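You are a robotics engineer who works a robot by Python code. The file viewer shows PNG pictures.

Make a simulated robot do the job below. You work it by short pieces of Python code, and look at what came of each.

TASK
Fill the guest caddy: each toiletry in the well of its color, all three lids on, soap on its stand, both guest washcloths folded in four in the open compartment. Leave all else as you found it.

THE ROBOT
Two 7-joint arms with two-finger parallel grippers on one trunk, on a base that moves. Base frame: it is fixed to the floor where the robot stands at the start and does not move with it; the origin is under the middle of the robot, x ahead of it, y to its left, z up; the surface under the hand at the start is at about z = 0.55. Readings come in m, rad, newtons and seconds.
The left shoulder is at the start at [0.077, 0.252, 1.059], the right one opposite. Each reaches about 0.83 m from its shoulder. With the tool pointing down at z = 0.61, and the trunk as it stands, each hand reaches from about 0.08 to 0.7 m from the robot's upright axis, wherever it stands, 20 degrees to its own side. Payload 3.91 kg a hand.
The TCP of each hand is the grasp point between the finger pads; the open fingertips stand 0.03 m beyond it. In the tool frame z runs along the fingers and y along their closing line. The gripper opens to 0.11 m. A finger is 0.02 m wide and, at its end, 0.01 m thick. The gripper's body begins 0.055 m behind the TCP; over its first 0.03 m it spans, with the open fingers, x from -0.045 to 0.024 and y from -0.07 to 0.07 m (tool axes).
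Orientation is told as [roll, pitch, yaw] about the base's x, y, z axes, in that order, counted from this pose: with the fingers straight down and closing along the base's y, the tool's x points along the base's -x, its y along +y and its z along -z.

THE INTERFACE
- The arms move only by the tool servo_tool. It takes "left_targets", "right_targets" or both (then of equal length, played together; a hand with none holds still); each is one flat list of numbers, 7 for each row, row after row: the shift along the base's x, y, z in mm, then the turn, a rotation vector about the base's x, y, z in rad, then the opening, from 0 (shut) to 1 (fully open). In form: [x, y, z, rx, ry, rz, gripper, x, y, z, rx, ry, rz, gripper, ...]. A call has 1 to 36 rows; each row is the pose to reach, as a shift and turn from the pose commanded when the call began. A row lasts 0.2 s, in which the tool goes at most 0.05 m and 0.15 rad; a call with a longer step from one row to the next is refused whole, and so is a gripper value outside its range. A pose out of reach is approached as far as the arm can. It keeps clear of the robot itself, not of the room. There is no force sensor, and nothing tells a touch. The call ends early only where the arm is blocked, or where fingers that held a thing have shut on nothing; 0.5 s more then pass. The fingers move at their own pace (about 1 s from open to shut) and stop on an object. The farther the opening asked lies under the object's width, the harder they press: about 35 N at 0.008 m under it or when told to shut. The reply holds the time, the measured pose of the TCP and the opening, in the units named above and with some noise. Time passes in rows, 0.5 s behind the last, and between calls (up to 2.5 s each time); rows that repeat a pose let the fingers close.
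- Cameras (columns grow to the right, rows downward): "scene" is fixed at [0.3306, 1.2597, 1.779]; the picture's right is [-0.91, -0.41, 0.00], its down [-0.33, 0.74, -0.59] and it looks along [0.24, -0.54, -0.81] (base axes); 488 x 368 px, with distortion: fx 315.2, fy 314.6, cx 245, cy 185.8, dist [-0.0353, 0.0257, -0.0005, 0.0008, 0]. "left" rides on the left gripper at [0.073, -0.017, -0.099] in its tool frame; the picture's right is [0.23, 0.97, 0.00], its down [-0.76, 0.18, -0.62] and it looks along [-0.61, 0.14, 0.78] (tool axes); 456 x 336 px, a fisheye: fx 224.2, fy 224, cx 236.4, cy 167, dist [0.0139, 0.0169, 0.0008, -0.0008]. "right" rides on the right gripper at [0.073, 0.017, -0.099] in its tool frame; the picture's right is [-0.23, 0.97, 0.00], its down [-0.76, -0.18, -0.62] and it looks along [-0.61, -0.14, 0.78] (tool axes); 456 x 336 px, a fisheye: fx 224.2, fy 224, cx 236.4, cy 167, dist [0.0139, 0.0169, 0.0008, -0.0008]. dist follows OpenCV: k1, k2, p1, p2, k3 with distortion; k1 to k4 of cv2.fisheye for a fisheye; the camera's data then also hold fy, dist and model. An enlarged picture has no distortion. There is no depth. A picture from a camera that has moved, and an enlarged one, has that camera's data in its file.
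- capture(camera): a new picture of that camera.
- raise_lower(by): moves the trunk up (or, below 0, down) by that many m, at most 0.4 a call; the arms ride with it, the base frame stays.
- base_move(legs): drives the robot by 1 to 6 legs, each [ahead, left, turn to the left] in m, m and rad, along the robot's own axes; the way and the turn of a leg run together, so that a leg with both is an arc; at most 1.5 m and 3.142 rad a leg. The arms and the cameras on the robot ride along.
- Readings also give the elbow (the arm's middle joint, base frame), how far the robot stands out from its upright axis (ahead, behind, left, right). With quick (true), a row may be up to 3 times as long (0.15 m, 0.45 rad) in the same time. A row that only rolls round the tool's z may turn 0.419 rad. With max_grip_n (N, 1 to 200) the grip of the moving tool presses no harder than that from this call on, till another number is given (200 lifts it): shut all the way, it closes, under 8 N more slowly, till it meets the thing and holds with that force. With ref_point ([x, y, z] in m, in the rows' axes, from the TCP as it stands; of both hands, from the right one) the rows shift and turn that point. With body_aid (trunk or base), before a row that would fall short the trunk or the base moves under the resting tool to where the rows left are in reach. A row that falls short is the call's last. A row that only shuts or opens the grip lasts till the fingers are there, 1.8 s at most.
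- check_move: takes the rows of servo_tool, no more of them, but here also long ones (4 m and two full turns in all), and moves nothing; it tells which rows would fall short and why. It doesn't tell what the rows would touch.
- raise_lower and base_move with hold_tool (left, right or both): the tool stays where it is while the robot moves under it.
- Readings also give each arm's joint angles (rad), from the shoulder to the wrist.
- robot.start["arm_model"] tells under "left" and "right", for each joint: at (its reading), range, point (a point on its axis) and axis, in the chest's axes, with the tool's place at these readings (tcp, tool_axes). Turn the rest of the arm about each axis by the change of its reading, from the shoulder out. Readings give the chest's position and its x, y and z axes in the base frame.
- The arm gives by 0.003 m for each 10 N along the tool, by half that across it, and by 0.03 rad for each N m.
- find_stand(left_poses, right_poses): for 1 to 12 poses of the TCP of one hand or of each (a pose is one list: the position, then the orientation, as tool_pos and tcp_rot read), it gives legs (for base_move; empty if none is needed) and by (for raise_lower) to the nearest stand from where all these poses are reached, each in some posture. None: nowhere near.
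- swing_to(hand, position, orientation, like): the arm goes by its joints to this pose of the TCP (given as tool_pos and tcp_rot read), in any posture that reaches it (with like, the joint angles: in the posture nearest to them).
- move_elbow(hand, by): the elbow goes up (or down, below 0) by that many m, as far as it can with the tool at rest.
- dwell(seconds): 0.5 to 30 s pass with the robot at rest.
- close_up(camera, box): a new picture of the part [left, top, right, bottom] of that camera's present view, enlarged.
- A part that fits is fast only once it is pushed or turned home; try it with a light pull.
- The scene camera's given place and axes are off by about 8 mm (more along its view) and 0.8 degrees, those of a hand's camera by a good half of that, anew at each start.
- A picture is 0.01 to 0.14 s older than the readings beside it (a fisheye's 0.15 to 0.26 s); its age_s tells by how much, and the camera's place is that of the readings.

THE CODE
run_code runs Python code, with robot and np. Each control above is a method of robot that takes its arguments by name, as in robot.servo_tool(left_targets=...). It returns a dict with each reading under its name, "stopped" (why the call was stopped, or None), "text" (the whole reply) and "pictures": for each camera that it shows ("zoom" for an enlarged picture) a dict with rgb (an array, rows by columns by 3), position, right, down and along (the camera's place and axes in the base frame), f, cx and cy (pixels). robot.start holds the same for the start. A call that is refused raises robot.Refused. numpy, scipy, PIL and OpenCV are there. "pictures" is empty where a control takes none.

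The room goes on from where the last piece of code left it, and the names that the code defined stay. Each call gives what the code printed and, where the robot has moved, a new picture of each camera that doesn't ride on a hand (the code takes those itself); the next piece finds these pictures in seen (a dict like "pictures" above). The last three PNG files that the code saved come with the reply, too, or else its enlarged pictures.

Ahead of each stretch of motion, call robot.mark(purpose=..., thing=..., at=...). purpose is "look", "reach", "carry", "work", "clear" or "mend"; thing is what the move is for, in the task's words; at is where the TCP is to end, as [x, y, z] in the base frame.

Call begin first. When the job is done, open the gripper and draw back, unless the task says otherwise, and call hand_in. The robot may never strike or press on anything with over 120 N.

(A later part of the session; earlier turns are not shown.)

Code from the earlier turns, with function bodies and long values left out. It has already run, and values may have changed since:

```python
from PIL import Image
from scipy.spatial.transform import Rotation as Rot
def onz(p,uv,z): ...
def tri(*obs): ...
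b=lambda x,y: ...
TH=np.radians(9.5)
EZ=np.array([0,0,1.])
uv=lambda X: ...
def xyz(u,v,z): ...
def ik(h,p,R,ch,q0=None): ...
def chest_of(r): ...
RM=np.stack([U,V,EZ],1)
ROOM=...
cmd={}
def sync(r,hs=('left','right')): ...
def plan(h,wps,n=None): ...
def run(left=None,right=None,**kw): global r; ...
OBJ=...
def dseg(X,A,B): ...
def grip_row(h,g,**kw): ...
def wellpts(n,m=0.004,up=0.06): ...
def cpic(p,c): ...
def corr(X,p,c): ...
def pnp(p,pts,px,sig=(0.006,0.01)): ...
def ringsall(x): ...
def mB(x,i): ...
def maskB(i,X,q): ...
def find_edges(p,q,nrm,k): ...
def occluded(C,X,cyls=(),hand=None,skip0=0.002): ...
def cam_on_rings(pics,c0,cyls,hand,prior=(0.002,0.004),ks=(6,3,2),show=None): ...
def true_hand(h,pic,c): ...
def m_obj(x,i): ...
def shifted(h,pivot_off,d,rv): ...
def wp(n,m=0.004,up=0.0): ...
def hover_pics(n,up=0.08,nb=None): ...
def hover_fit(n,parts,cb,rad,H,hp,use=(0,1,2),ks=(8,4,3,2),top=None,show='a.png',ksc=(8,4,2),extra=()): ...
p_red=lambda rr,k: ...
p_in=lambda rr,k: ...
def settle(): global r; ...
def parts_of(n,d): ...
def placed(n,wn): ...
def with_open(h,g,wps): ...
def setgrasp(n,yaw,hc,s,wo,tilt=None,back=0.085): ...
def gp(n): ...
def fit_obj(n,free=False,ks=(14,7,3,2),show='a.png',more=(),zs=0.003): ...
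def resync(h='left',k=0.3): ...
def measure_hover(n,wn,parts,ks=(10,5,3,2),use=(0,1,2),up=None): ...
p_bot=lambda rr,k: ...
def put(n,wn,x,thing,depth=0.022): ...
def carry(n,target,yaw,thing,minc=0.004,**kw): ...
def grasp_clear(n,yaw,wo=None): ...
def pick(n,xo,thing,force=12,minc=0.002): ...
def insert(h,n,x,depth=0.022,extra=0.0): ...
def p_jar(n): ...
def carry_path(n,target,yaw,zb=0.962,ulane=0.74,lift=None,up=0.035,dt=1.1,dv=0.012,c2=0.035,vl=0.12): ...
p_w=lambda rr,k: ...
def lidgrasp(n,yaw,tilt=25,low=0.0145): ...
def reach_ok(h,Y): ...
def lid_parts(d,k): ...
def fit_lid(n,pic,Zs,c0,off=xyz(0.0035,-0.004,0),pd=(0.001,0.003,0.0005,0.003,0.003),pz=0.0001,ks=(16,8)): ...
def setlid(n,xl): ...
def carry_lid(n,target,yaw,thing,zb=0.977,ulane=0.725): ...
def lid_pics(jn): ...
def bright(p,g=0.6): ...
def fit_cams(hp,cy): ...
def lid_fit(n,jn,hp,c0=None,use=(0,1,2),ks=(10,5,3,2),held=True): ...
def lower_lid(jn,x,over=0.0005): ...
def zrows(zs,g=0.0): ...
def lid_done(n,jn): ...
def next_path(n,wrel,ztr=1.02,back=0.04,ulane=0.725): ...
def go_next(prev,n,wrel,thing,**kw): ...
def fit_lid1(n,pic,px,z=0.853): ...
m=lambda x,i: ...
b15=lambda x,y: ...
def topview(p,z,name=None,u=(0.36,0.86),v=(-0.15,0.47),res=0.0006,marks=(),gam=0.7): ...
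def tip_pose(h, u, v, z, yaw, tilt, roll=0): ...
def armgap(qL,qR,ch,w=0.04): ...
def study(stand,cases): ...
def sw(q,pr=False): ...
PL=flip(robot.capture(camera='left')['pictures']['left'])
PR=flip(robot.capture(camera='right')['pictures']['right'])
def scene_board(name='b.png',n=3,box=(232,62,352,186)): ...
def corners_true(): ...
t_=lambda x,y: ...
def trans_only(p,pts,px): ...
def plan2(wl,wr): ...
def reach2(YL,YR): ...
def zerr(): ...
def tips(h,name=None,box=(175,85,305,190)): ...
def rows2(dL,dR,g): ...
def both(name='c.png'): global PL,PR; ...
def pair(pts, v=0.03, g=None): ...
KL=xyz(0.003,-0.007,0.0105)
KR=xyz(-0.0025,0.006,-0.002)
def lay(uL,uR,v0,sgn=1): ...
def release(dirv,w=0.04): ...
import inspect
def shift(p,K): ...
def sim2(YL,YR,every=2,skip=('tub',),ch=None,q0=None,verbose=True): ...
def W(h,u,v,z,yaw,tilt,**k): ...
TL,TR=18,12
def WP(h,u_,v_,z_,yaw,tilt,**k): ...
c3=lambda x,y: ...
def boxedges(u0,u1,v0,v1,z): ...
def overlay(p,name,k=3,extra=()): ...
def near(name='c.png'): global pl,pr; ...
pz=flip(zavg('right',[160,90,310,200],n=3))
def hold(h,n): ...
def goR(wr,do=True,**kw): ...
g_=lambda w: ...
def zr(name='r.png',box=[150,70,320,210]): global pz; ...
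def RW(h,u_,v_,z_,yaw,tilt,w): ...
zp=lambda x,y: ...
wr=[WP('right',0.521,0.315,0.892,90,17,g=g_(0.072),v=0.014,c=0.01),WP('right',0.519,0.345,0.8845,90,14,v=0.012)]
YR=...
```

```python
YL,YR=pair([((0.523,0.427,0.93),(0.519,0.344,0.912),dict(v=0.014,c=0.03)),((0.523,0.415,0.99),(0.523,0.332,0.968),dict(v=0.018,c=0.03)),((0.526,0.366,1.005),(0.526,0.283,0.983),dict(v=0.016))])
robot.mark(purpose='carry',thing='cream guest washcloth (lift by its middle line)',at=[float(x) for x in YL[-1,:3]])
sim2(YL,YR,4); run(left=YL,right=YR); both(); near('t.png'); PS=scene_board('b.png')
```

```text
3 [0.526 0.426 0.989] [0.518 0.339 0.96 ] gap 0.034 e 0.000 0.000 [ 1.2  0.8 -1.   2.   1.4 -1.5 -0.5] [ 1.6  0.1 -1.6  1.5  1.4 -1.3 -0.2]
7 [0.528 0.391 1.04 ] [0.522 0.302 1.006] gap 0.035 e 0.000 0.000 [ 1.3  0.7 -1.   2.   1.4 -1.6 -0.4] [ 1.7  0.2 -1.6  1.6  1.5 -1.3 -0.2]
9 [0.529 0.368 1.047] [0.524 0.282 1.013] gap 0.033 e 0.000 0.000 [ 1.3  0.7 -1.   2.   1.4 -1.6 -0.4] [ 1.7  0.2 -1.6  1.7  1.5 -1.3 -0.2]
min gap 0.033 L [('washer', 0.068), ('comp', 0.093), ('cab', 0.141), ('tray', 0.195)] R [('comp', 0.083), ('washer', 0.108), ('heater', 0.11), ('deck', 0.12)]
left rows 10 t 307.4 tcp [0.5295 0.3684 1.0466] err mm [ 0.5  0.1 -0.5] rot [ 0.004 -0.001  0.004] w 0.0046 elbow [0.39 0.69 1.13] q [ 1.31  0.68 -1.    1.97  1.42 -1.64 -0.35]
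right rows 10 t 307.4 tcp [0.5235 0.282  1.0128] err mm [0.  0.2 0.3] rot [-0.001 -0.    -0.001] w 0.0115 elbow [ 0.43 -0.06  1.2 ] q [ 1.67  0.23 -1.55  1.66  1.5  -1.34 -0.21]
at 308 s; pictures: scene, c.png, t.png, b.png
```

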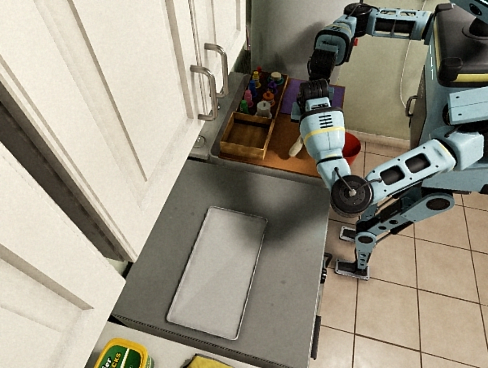

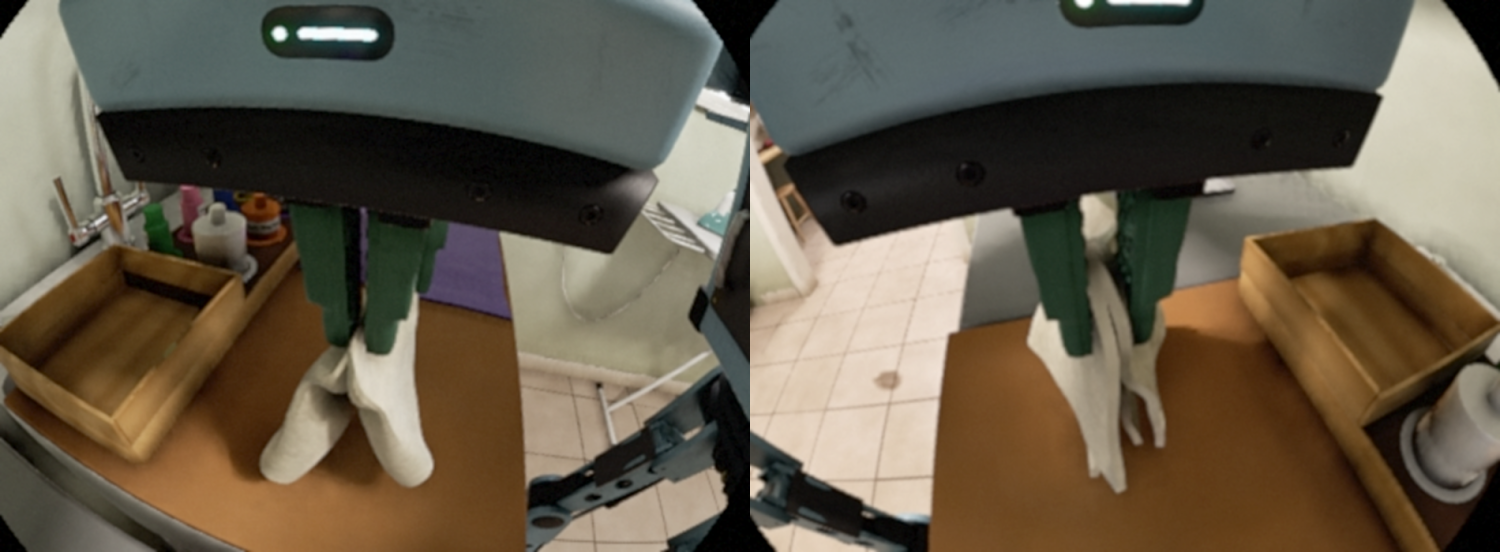

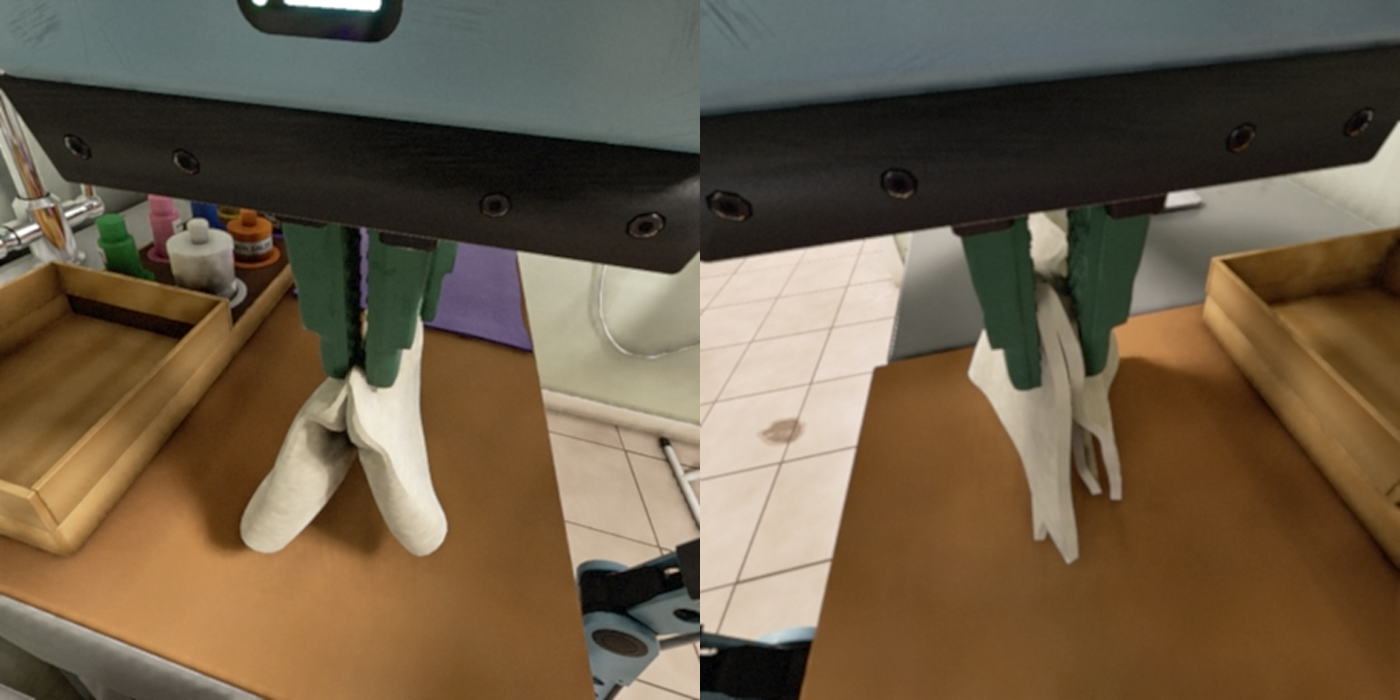

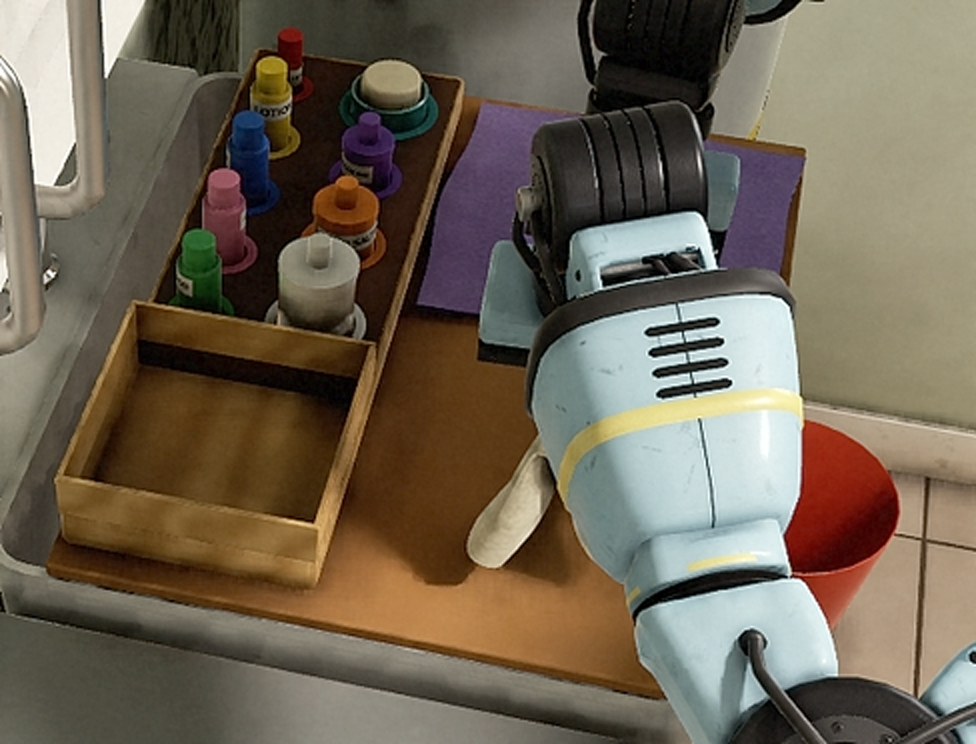

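```python
robot.mark(purpose='carry',thing='cream guest washcloth to the open compartment',at=[float(x) for x in tip_pose('left',0.80,0.363,0.905,-90,TL)[0]])
r=robot.base_move(legs=[[0.11,0,0]]); print(r['stopped']); settle(); sync(r); print(r['text'])
x,y,h=r['robot x, y, heading']; print(uv(np.array([x,y,0])),np.degrees(h-TH)); print(uv(cmd['left'][0]),uv(cmd['right'][0]))
both(); overlay(shift(PL,KL),'l.png'); overlay(shift(PR,KR),'r.png'); PS=scene_board('b.png')
```

```text
stopped in leg 1: the robot was blocked (the scanner: something stands in the base's way); the commanded pose is now the measured one
clock: 313.2
left_tool_pos: [0.5396, 0.4599, 1.0466]
left_tcp_rot: [0.002, -0.312, -1.4]
left_gripper_width: 0.0046
left_joint angles: [1.307, 0.679, -1.004, 1.972, 1.421, -1.641, -0.351]
left_elbow: [0.3541, 0.7498, 1.1261]
right_tool_pos: [0.5481, 0.374, 1.0124]
right_tcp_rot: [0.0, -0.241, 1.738]
right_gripper_width: 0.0115
right_joint angles: [1.669, 0.23, -1.55, 1.653, 1.503, -1.337, -0.209]
right_elbow: [0.515, 0.0229, 1.2]
trunk travel left (down, up): [-0.492, 0.022]
robot x, y, heading: [0.1348, 0.283, 0.111]
stands out: [0.48, 0.28, 0.52, 0.36]
chest position: [0.1352, 0.281, 1.2437]
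chest axes: [[0.9698, 0.1106, -0.2174], [-0.1133, 0.9936, 0.0], [0.216, 0.0246, 0.9761]]
[0.1797 0.2569 0.    ] -3.140168474047863
[0.6081 0.3645 1.0466] [0.6023 0.2784 1.0124]
at 313 s; pictures: scene, l.png, r.png, b.png
```

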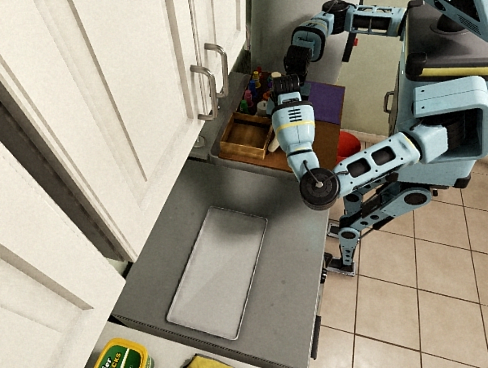

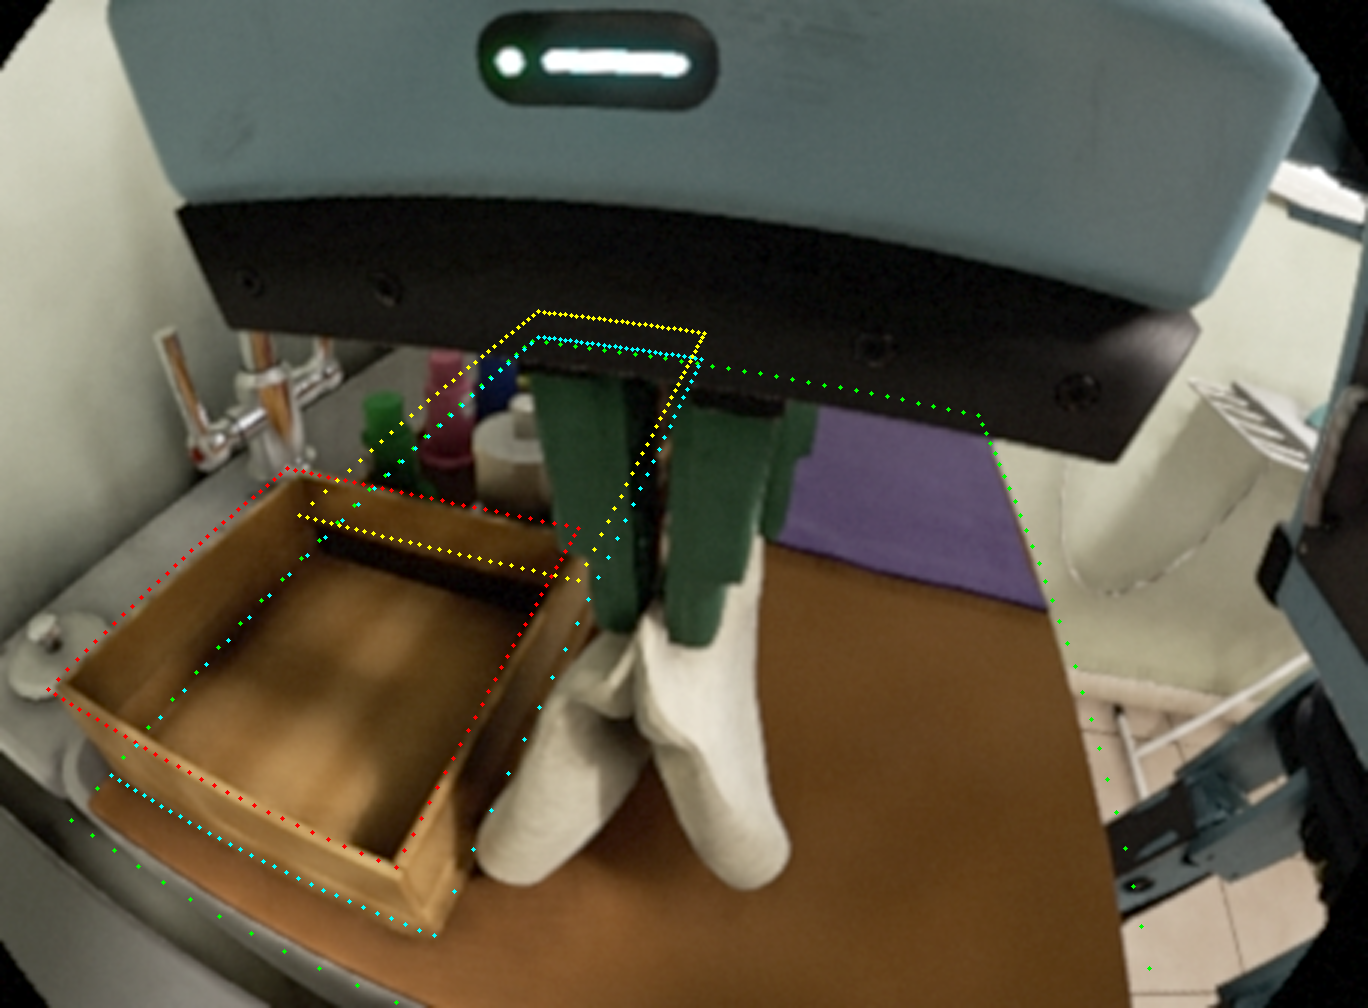

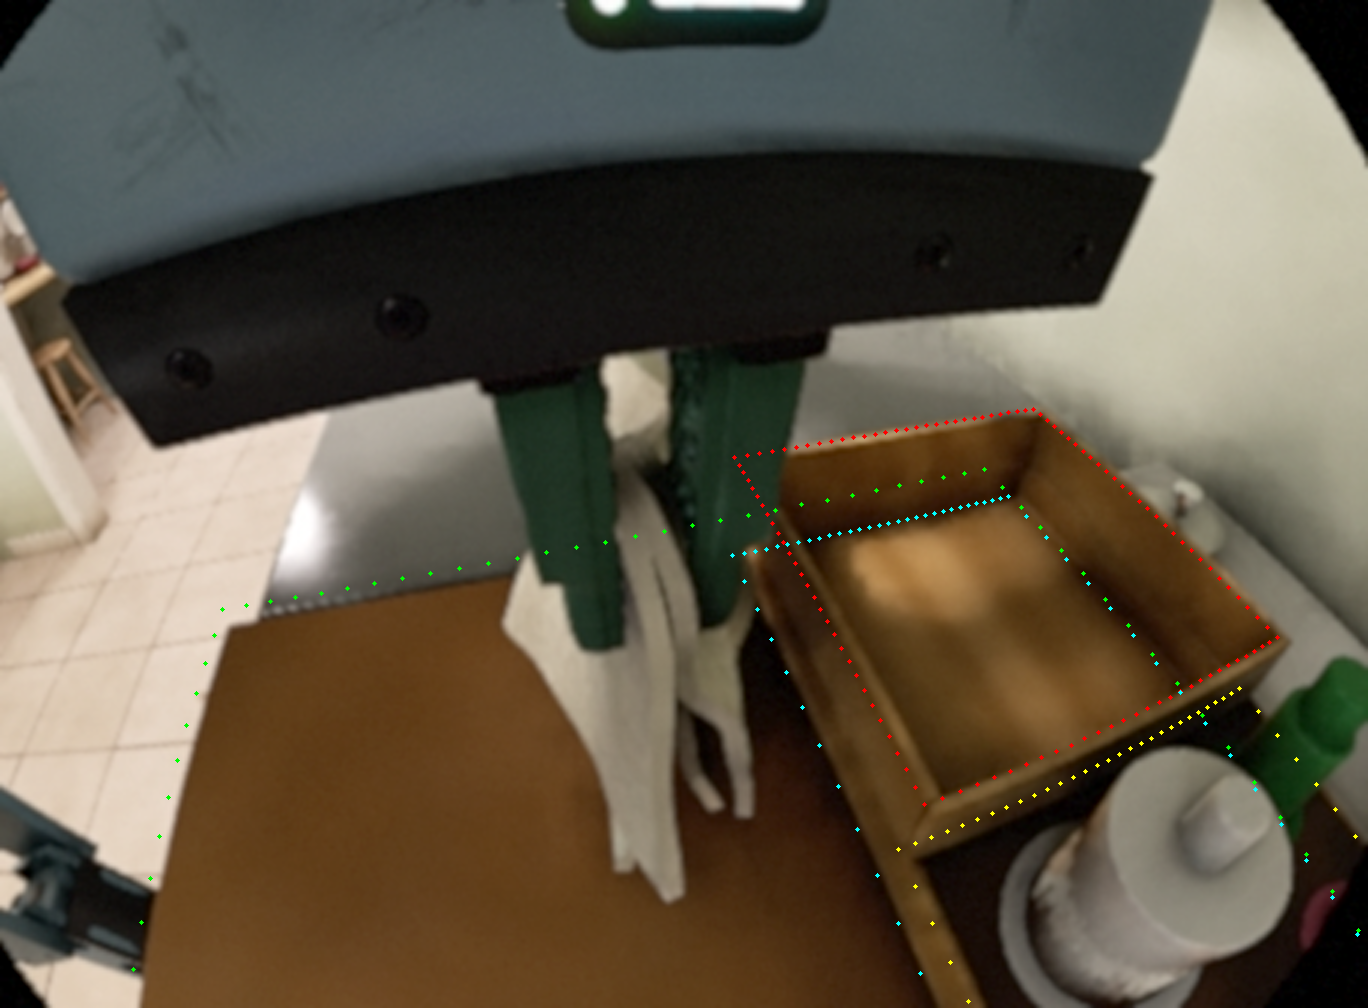

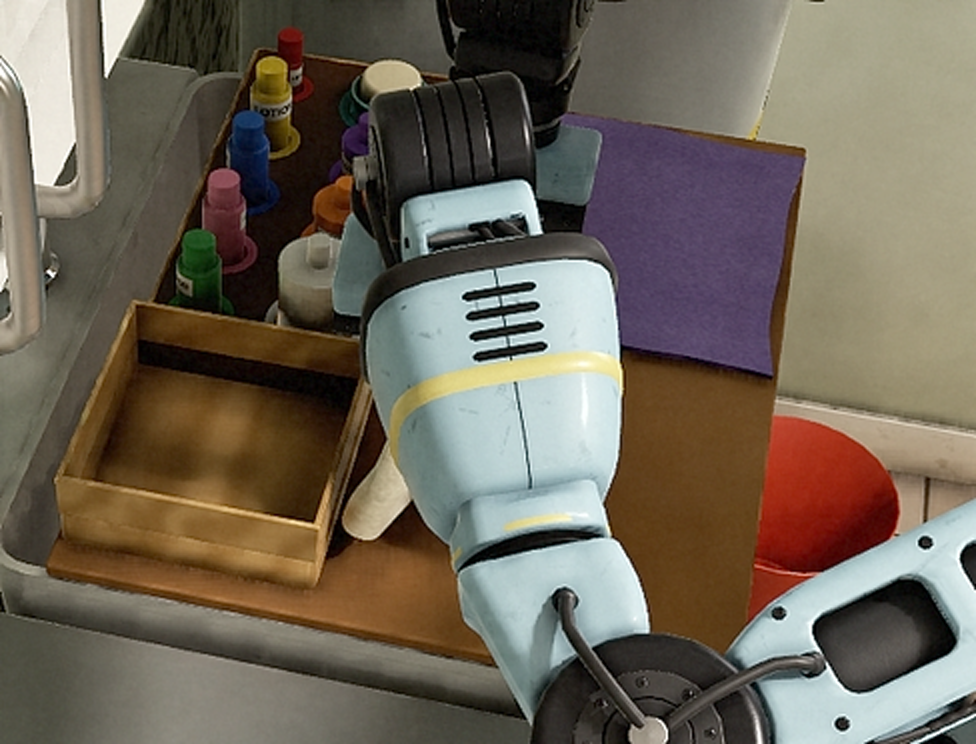

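```python
cl,e=trans_only(PL,[xyz(0.833,0.238,0.928),xyz(0.833,0.409,0.928),xyz(0.665,0.409,0.928),xyz(0.665,0.409,0.870)],[c3(296,471),c3(51,686),c3(402,872),c3(437,935)]); print('L',(-cl[:3]@RM).round(4),cl[3:].round(4),e)
cr,e=trans_only(PR,[xyz(0.665,0.238,0.928),xyz(0.833,0.238,0.928),xyz(0.833,0.409,0.928),xyz(0.665,0.238,0.897)],[c3(936,810),c3(1291,640),c3(1040,410),c3(915,857)]); print('R',(-cr[:3]@RM).round(4),cr[3:].round(4),e)
print('old',KL@RM,KR@RM)
def tipnow(h):
    p,R=cmd[h]; return uv(p-(KL if h=='left' else KR)+R[:,2]*0.03-EZ*0.01*abs(R[2,0]))
print(tipnow('left'),tipnow('right'))
ch=chest_of(r)
for roll in (0,-8,8):
  for nm,L_,R_ in [('lay',(0.80,0.363,0.905,-90,TL,-roll),(0.785,0.28,0.897,90,14,roll))]:
    qL,eL,pL=ik('left',*tip_pose('left',*L_),ch,r['left_joint angles']); qR,eR,pR=ik('right',*tip_pose('right',*R_),ch,r['right_joint angles'])
    print(roll,(tip_pose('left',*L_)[1][:,2]@RM).round(2),(tip_pose('right',*R_)[1][:,2]@RM).round(2),round(eL,4),qL.round(2),round(eR,4),qR.round(2),uv(pR[1]).round(2),uv(pR[5]).round(2))
```

```text
L [ 0.0015 -0.0073  0.01  ] [-0.0014  0.0012  0.0039] [-1.4 -0.7  0.4  1.1 -0.1 -1.1  0.6  0.6]
R [-0.0006  0.0021  0.0003] [0.001  0.0005 0.    ] [ 1.1  0.4 -0.5 -0.1  0.5 -0.3 -1.2 -0.2]
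old [ 0.003  -0.007   0.0105] [-0.0025  0.006  -0.002 ]
[0.6052 0.3623 1.0045] [0.6048 0.2796 0.9829]
0 [-0.   -0.31 -0.95] [ 0.    0.24 -0.97] 0.0 [ 1.42  0.29 -1.09  0.86  1.34 -1.44 -1.05] 0.007 [ 1.57 -0.32 -1.53  0.19  1.65 -1.27 -1.16] [0.19 0.   1.24] [0.77 0.23 1.11]
-8 [-0.13 -0.31 -0.94] [-0.14  0.24 -0.96] 0.0 [ 1.5   0.13 -1.08  0.5   1.38 -1.54 -1.21] 0.0268 [ 1.57 -0.31 -1.47  0.19  1.65 -1.36 -1.15] [0.19 0.   1.24] [0.78 0.22 1.11]
8 [ 0.13 -0.31 -0.94] [ 0.14  0.24 -0.96] 0.0 [ 1.37  0.38 -1.11  1.09  1.26 -1.33 -0.96] 0.0 [ 1.55 -0.12 -1.55  0.65  1.49 -1.15 -0.89] [0.19 0.   1.24] [0.75 0.23 1.11]
at 313 s; pictures: none, as the robot has not moved
```

```python
KL=xyz(0.002,-0.007,0.0102); KR=xyz(-0.0006,0.003,-0.001)
print(tipnow('left'),tipnow('right'))
def WP(h,u_,v_,z_,yaw,tilt,roll=0,**k):
    p,R=tip_pose(h,u_,v_,z_,yaw,tilt,roll); return dict(p=p,R=R,**k)
def two(rows):
    # rows: (left (u,v,z,tilt,roll), right (...), opts)
    wl=[WP('left',a[0],a[1],a[2],-90,a[3],-a[4],**o) for a,c,o in rows]; wr=[WP('right',c[0],c[1],c[2],90,c[3],c[4],**o) for a,c,o in rows]
    return plan2(wl,wr)
rows=[((0.675,0.363,1.005,19,2),(0.675,0.280,0.983,13,3),dict(v=0.02,c=0.03)),
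      ((0.745,0.363,0.957,20,4),(0.745,0.280,0.935,12,7),dict(v=0.018,c=0.02)),
      ((0.775,0.363,0.932,20,4),(0.772,0.280,0.912,12,8),dict(v=0.012,c=0.01))]
YL,YR=two(rows); sim2(YL,YR,2); print(reach2(YL,YR))
```

```text
[0.6062 0.3623 1.0048] [0.6029 0.2826 0.9819]
1 [0.633 0.365 1.047] [0.627 0.278 1.013] gap 0.033 e 0.000 0.000 [ 1.3  0.7 -1.   1.9  1.4 -1.6 -0.4] [ 1.7  0.2 -1.5  1.6  1.5 -1.3 -0.3]
3 [0.67  0.366 1.044] [0.663 0.277 1.011] gap 0.035 e 0.000 0.000 [ 1.3  0.6 -1.   1.7  1.4 -1.6 -0.5] [ 1.7  0.2 -1.5  1.4  1.5 -1.3 -0.4]
5 [0.701 0.366 1.029] [0.694 0.276 0.998] gap 0.035 e 0.000 0.000 [ 1.4  0.6 -1.   1.6  1.4 -1.6 -0.6] [ 1.7  0.1 -1.6  1.3  1.5 -1.3 -0.5]
7 [0.729 0.366 1.01 ] [0.722 0.277 0.979] gap 0.035 e 0.000 0.000 [ 1.4  0.5 -1.   1.5  1.3 -1.5 -0.7] [ 1.6  0.1 -1.6  1.1  1.5 -1.3 -0.6]
9 [0.752 0.366 0.993] [0.745 0.277 0.961] gap 0.035 e 0.000 0.000 [ 1.4  0.5 -1.   1.4  1.3 -1.5 -0.8] [ 1.6  0.  -1.6  1.   1.5 -1.2 -0.7]
11 [0.77  0.366 0.978] [0.762 0.277 0.946] gap 0.035 e 0.000 0.000 [ 1.4  0.4 -1.1  1.2  1.3 -1.4 -0.9] [ 1.6 -0.  -1.6  0.8  1.5 -1.2 -0.8]
12 [0.775 0.366 0.974] [0.767 0.277 0.942] gap 0.035 e 0.000 0.000 [ 1.4  0.4 -1.1  1.2  1.3 -1.4 -0.9] [ 1.6 -0.1 -1.6  0.8  1.5 -1.2 -0.8]
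min gap 0.032 L [('comp', 0.032), ('cab', 0.048), ('spout', 0.087), ('deck', 0.119)] R [('wlid', 0.023), ('comp', 0.03), ('green', 0.035), ('wjar', 0.037)]
True
at 313 s; pictures: scene
```

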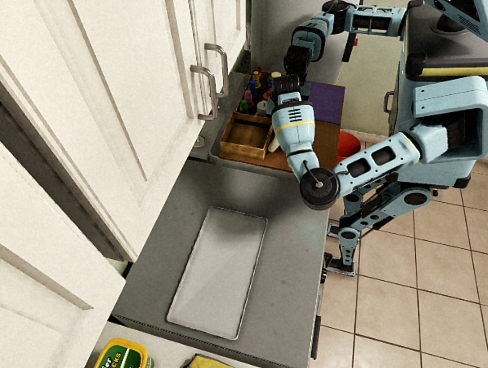

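```python
A,B=shift(PL,KL),shift(PR,KR)
X,e=tri((A,c3(515,880)),(PS,b(362,538))); print('far leg end',uv(X).round(3),e)
for nm,p in (('near leg',(750,885)),): print(nm,[uv(onz(A,c3(*p),z)).round(3).tolist() for z in (0.88,0.89)])
for nm,p in (('outer near',(672,900)),('inner near',(622,870)),('inner far',(712,808)),('outer far',(745,815))): print(nm,[uv(onz(B,c3(*p),z)).round(3).tolist() for z in (0.875,0.885,0.895,0.905)])
```

```text
far leg end [0.639 0.391 0.905] [0.0011, 0.0011]
near leg [[0.564, 0.362, 0.88], [0.565, 0.367, 0.89]]
outer near [[0.594, 0.253, 0.875], [0.594, 0.25, 0.885], [0.594, 0.246, 0.895], [0.593, 0.243, 0.905]]
inner near [[0.581, 0.267, 0.875], [0.581, 0.263, 0.885], [0.581, 0.259, 0.895], [0.582, 0.255, 0.905]]
inner far [[0.616, 0.283, 0.875], [0.614, 0.278, 0.885], [0.613, 0.273, 0.895], [0.612, 0.269, 0.905]]
outer far [[0.626, 0.277, 0.875], [0.624, 0.273, 0.885], [0.622, 0.268, 0.895], [0.62, 0.264, 0.905]]
at 313 s; pictures: none, as the robot has not moved
```

```python
rows=[((0.675,0.365,1.005,18,2),(0.675,0.283,0.983,14,3),dict(v=0.02,c=0.03)),
      ((0.745,0.365,0.957,19,4),(0.745,0.283,0.935,14,7),dict(v=0.018,c=0.02)),
      ((0.775,0.365,0.932,19,4),(0.772,0.283,0.912,14,8),dict(v=0.012,c=0.01))]
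YL,YR=two(rows); sim2(YL,YR,20)
robot.mark(purpose='carry',thing='cream guest washcloth into the open compartment',at=[float(x) for x in YL[-1,:3]])
run(left=YL,right=YR); both(); near('t.png'); PS=scene_board('b.png')
```

```text
12 [0.775 0.368 0.974] [0.767 0.279 0.942] gap 0.037 e 0.000 0.000 [ 1.4  0.4 -1.1  1.2  1.3 -1.4 -0.9] [ 1.6 -0.1 -1.6  0.8  1.5 -1.2 -0.8]
min gap 0.032 L [('comp', 0.03), ('cab', 0.047), ('spout', 0.088), ('deck', 0.121)] R [('wlid', 0.02), ('comp', 0.032), ('green', 0.035), ('wjar', 0.036)]
left rows 13 t 316.2 tcp [0.7748 0.3675 0.9733] err mm [-0.2 -0.3 -0.5] rot [-0.002  0.003 -0.001] w 0.0046 elbow [0.51 0.6  1.12] q [ 1.36  0.42 -1.04  1.2   1.29 -1.46 -0.89]
right rows 13 t 316.2 tcp [0.7666 0.2791 0.9421] err mm [-0.8  0.4 -0.1] rot [0.003 0.004 0.003] w 0.0115 elbow [0.51 0.03 1.17] q [ 1.57 -0.05 -1.54  0.8   1.46 -1.18 -0.8 ]
at 316 s; pictures: scene, c.png, t.png, b.png
```

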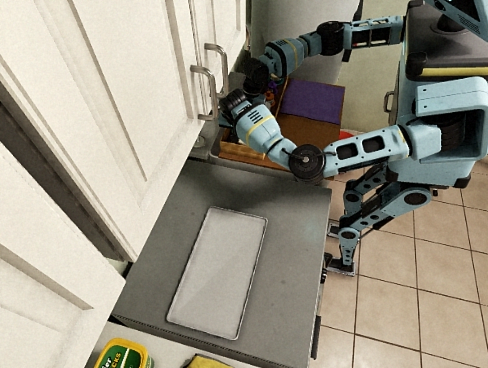

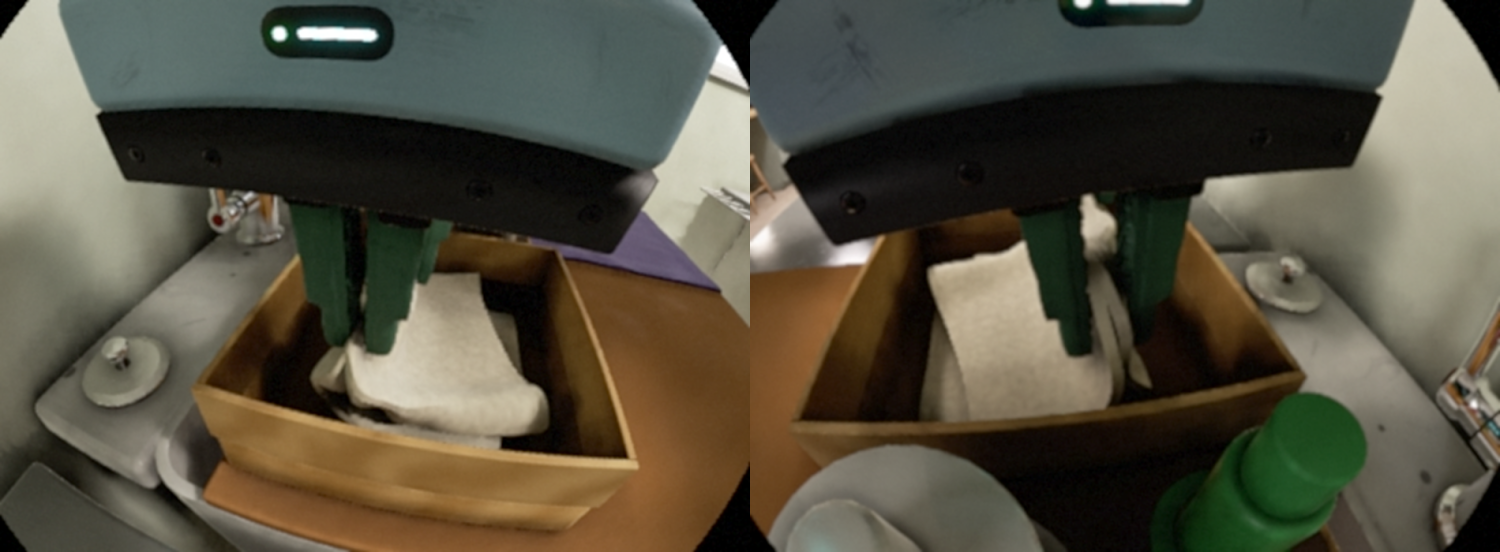

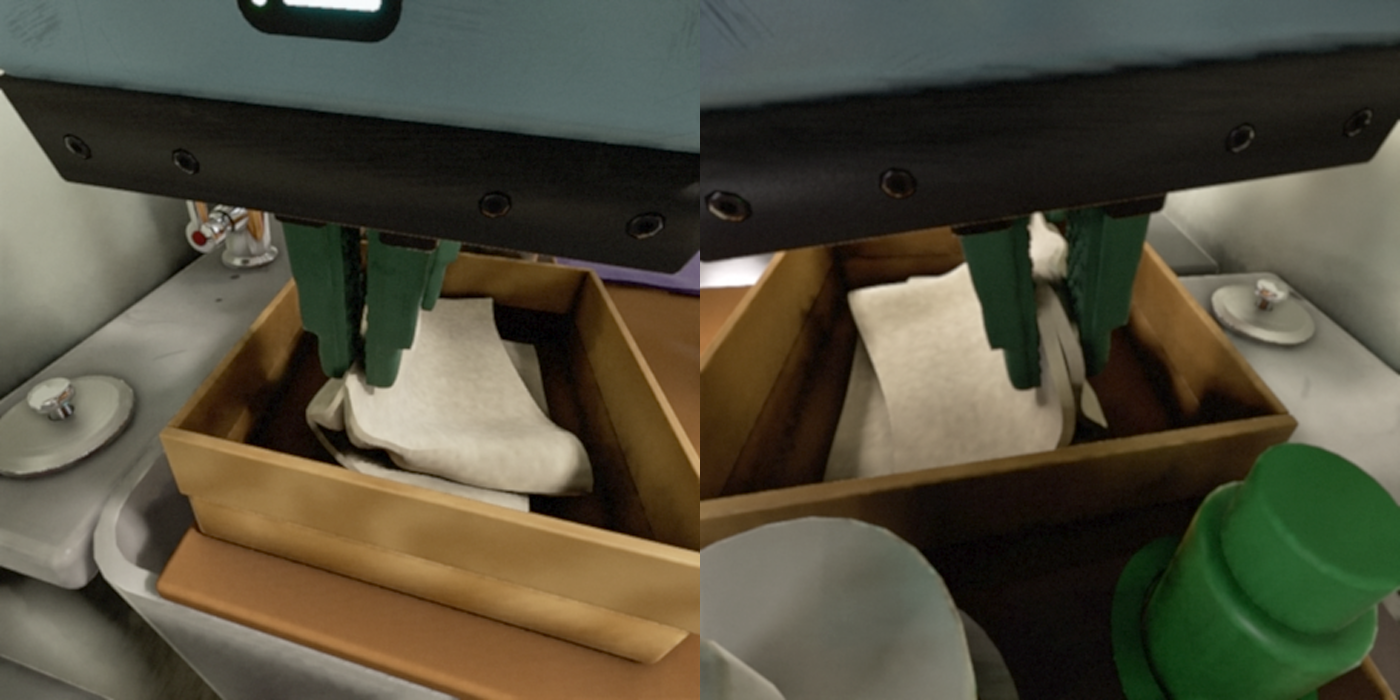

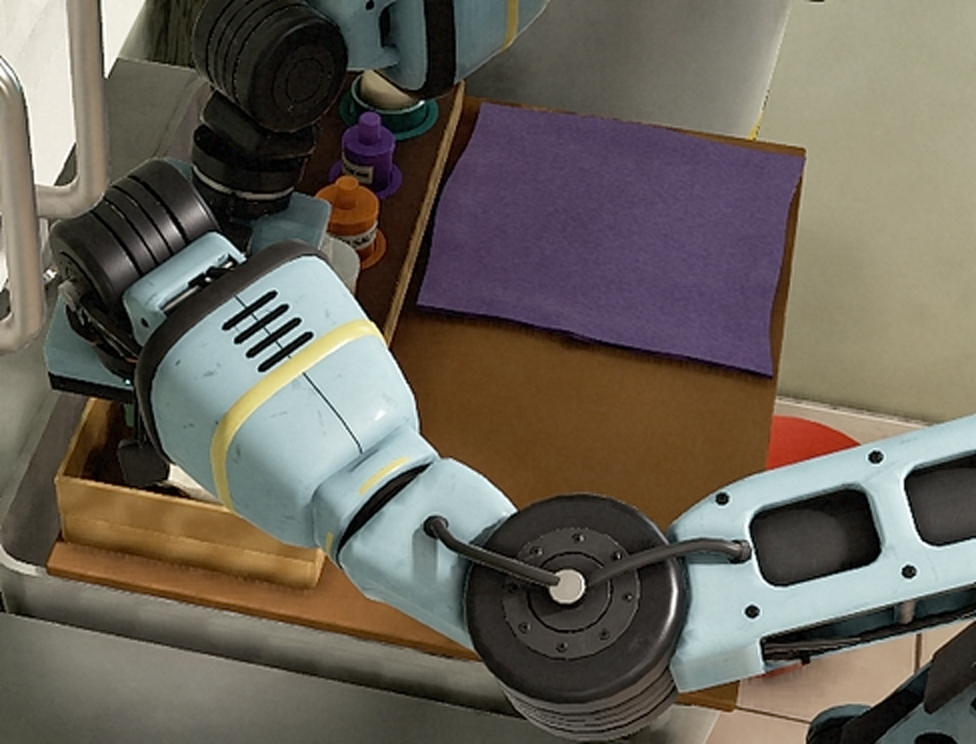

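```python
def RW(h,u_,v_,z_,yaw,tilt,w,roll=0):
    p,R=tip_pose(h,u_,v_,z_,yaw,tilt,roll); return np.r_[p,Rot.from_matrix(R@cmd[h][1].T).as_rotvec(),w/0.11]
def rowsLR(Ls,Rs,vL=0.365,vR=0.283,tl=19,tr=14,rl=4,rr=8):
    return (np.array([RW('left',u_,vL,z_,-90,tl,w,-rl) for u_,z_,w in Ls]),np.array([RW('right',u_,vR,z_,90,tr,w,rr) for u_,z_,w in Rs]))
Ls=[(0.780,0.928,0),(0.786,0.923,0),(0.788,0.921,0),(0.789,0.920,0),(0.792,0.915,0),(0.796,0.908,0),(0.799,0.901,0),(0.800,0.897,0),(0.800,0.897,0)]
Rs=[(0.777,0.907,0),(0.783,0.902,0),(0.784,0.901,0.016),(0.785,0.901,0.026),(0.790,0.906,0.026),(0.795,0.915,0.026),(0.798,0.927,0.026),(0.798,0.940,0.026),(0.796,0.948,0.026)]
YL,YR=rowsLR(Ls,Rs); sim2(YL,YR,2); print(reach2(YL,YR))
```

```text
1 [0.786 0.368 0.965] [0.778 0.279 0.932] gap 0.037 e 0.000 0.000 [ 1.4  0.4 -1.   1.1  1.3 -1.4 -0.9] [ 1.6 -0.1 -1.5  0.7  1.5 -1.2 -0.9]
3 [0.789 0.368 0.962] [0.78  0.279 0.931] gap 0.037 e 0.000 0.000 [ 1.4  0.4 -1.1  1.1  1.3 -1.4 -1. ] [ 1.6 -0.1 -1.5  0.6  1.5 -1.2 -0.9]
5 [0.796 0.368 0.95 ] [0.79  0.279 0.945] gap 0.035 e 0.000 0.000 [ 1.4  0.4 -1.1  1.   1.3 -1.4 -1. ] [ 1.6 -0.2 -1.5  0.5  1.5 -1.2 -1. ]
7 [0.8   0.368 0.939] [0.793 0.279 0.97 ] gap 0.040 e 0.000 0.000 [ 1.4  0.3 -1.1  1.   1.3 -1.4 -1. ] [ 1.6 -0.2 -1.5  0.6  1.5 -1.2 -0.9]
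8 [0.8   0.368 0.939] [0.791 0.279 0.978] gap 0.040 e 0.000 0.000 [ 1.4  0.3 -1.1  1.   1.3 -1.4 -1. ] [ 1.6 -0.1 -1.5  0.6  1.5 -1.2 -0.9]
min gap 0.035 L [('comp', 0.012), ('spout', 0.073), ('cab', 0.082), ('washer', 0.108)] R [('comp', 0.009), ('wlid', 0.019), ('green', 0.023), ('wjar', 0.028)]
True
at 316 s; pictures: scene
```

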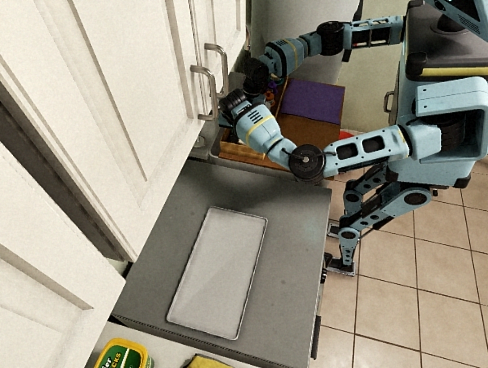

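```python
Ls=[(0.780,0.928,0),(0.786,0.923,0),(0.788,0.921,0),(0.788,0.921,0),(0.791,0.917,0),(0.795,0.910,0),(0.798,0.903,0),(0.800,0.898,0),(0.800,0.897,0)]
Rs=[(0.777,0.907,0),(0.783,0.902,0),(0.785,0.901,0),(0.785,0.901,0.026),(0.790,0.906,0.026),(0.795,0.915,0.026),(0.798,0.927,0.026),(0.798,0.940,0.026),(0.796,0.948,0.026)]
YL,YR=rowsLR(Ls,Rs)
robot.mark(purpose='work',thing='cream guest washcloth (lay the fold flat in the compartment)',at=[float(x) for x in YL[-1,:3]])
run(left=YL,right=YR); print(zerr()); both(); near('t.png')
```

```text
left rows 9 t 318.8 tcp [0.8    0.368  0.9385] err mm [-0.   0.2 -0.3] rot [-0.002  0.005 -0.001] w 0.0046 elbow [0.52 0.57 1.12] q [ 1.36  0.33 -1.05  0.97  1.28 -1.39 -1.03]
right rows 9 t 318.8 tcp [0.7906 0.2791 0.978 ] err mm [-0.7  0.4 -0.2] rot [-0.002 -0.004  0.001] w 0.0255 elbow [0.51 0.06 1.19] q [ 1.62 -0.14 -1.48  0.61  1.48 -1.24 -0.92]
{'left': -0.3, 'right': -0.2}
at 319 s; pictures: scene, c.png, t.png
```

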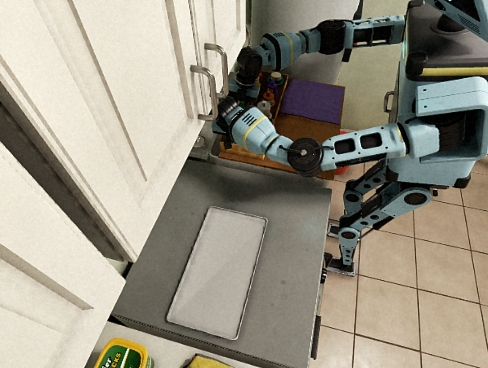

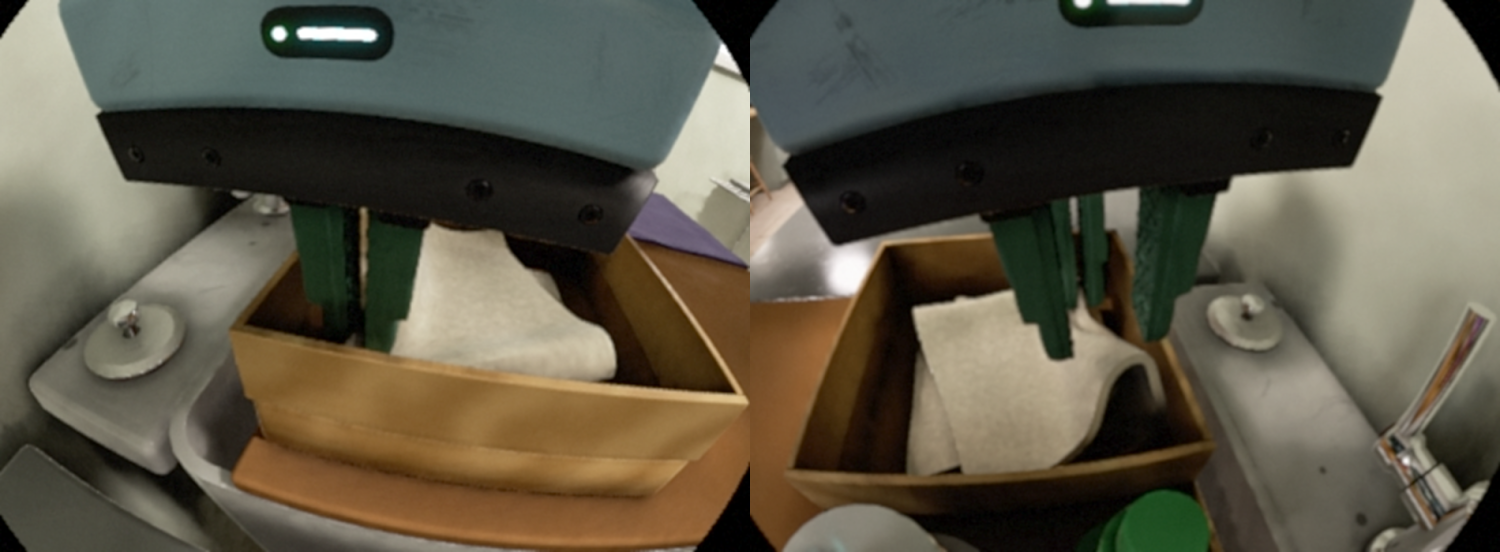

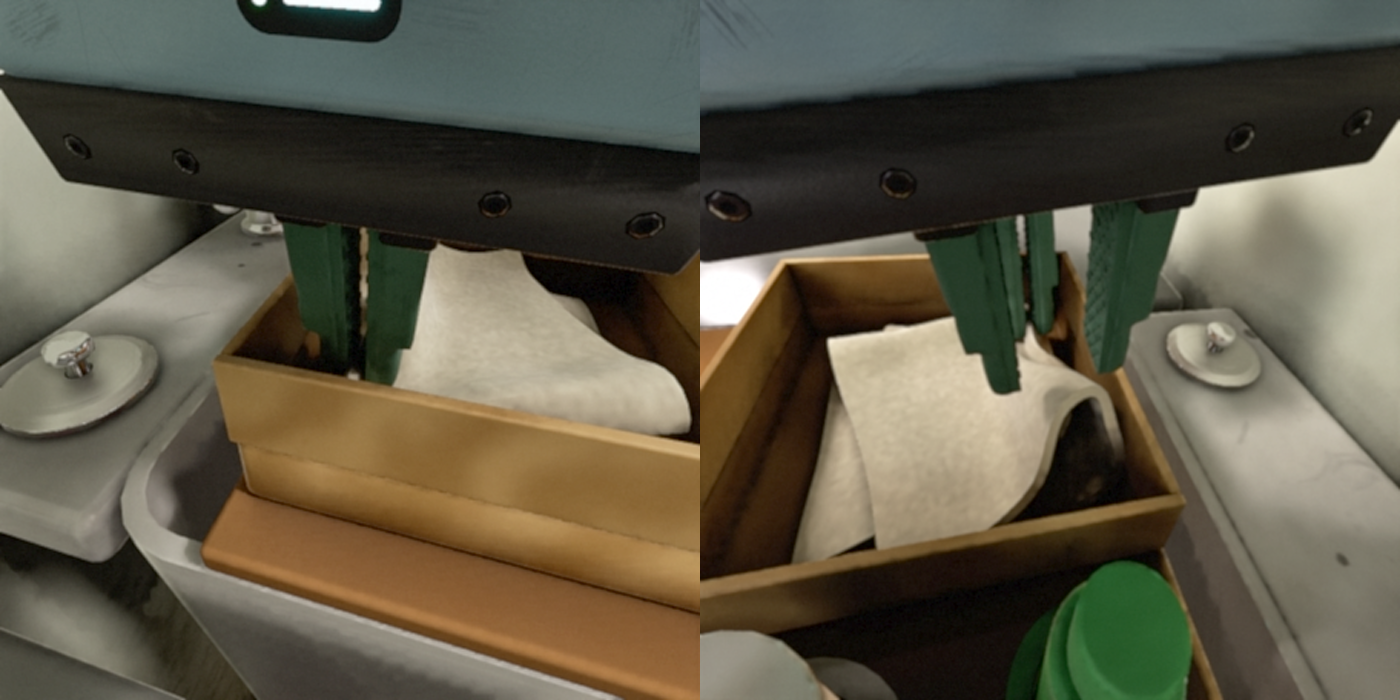

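```python
zr('r.png',[150,20,370,230]); A,B=shift(PL,KL),shift(PR,KR)
a=topview(A,0.887,u=(0.64,0.86),v=(0.21,0.43),res=0.00033,gam=0.55); b2=topview(B,0.887,u=(0.64,0.86),v=(0.21,0.43),res=0.00033,gam=0.55); Image.fromarray(np.hstack([a,b2])).save('t.png')
Image.fromarray(bright(pz,0.5)).resize((1000,1000),Image.BICUBIC).save('r.png')
```

```text
at 319 s; pictures: t.png, r.png
```

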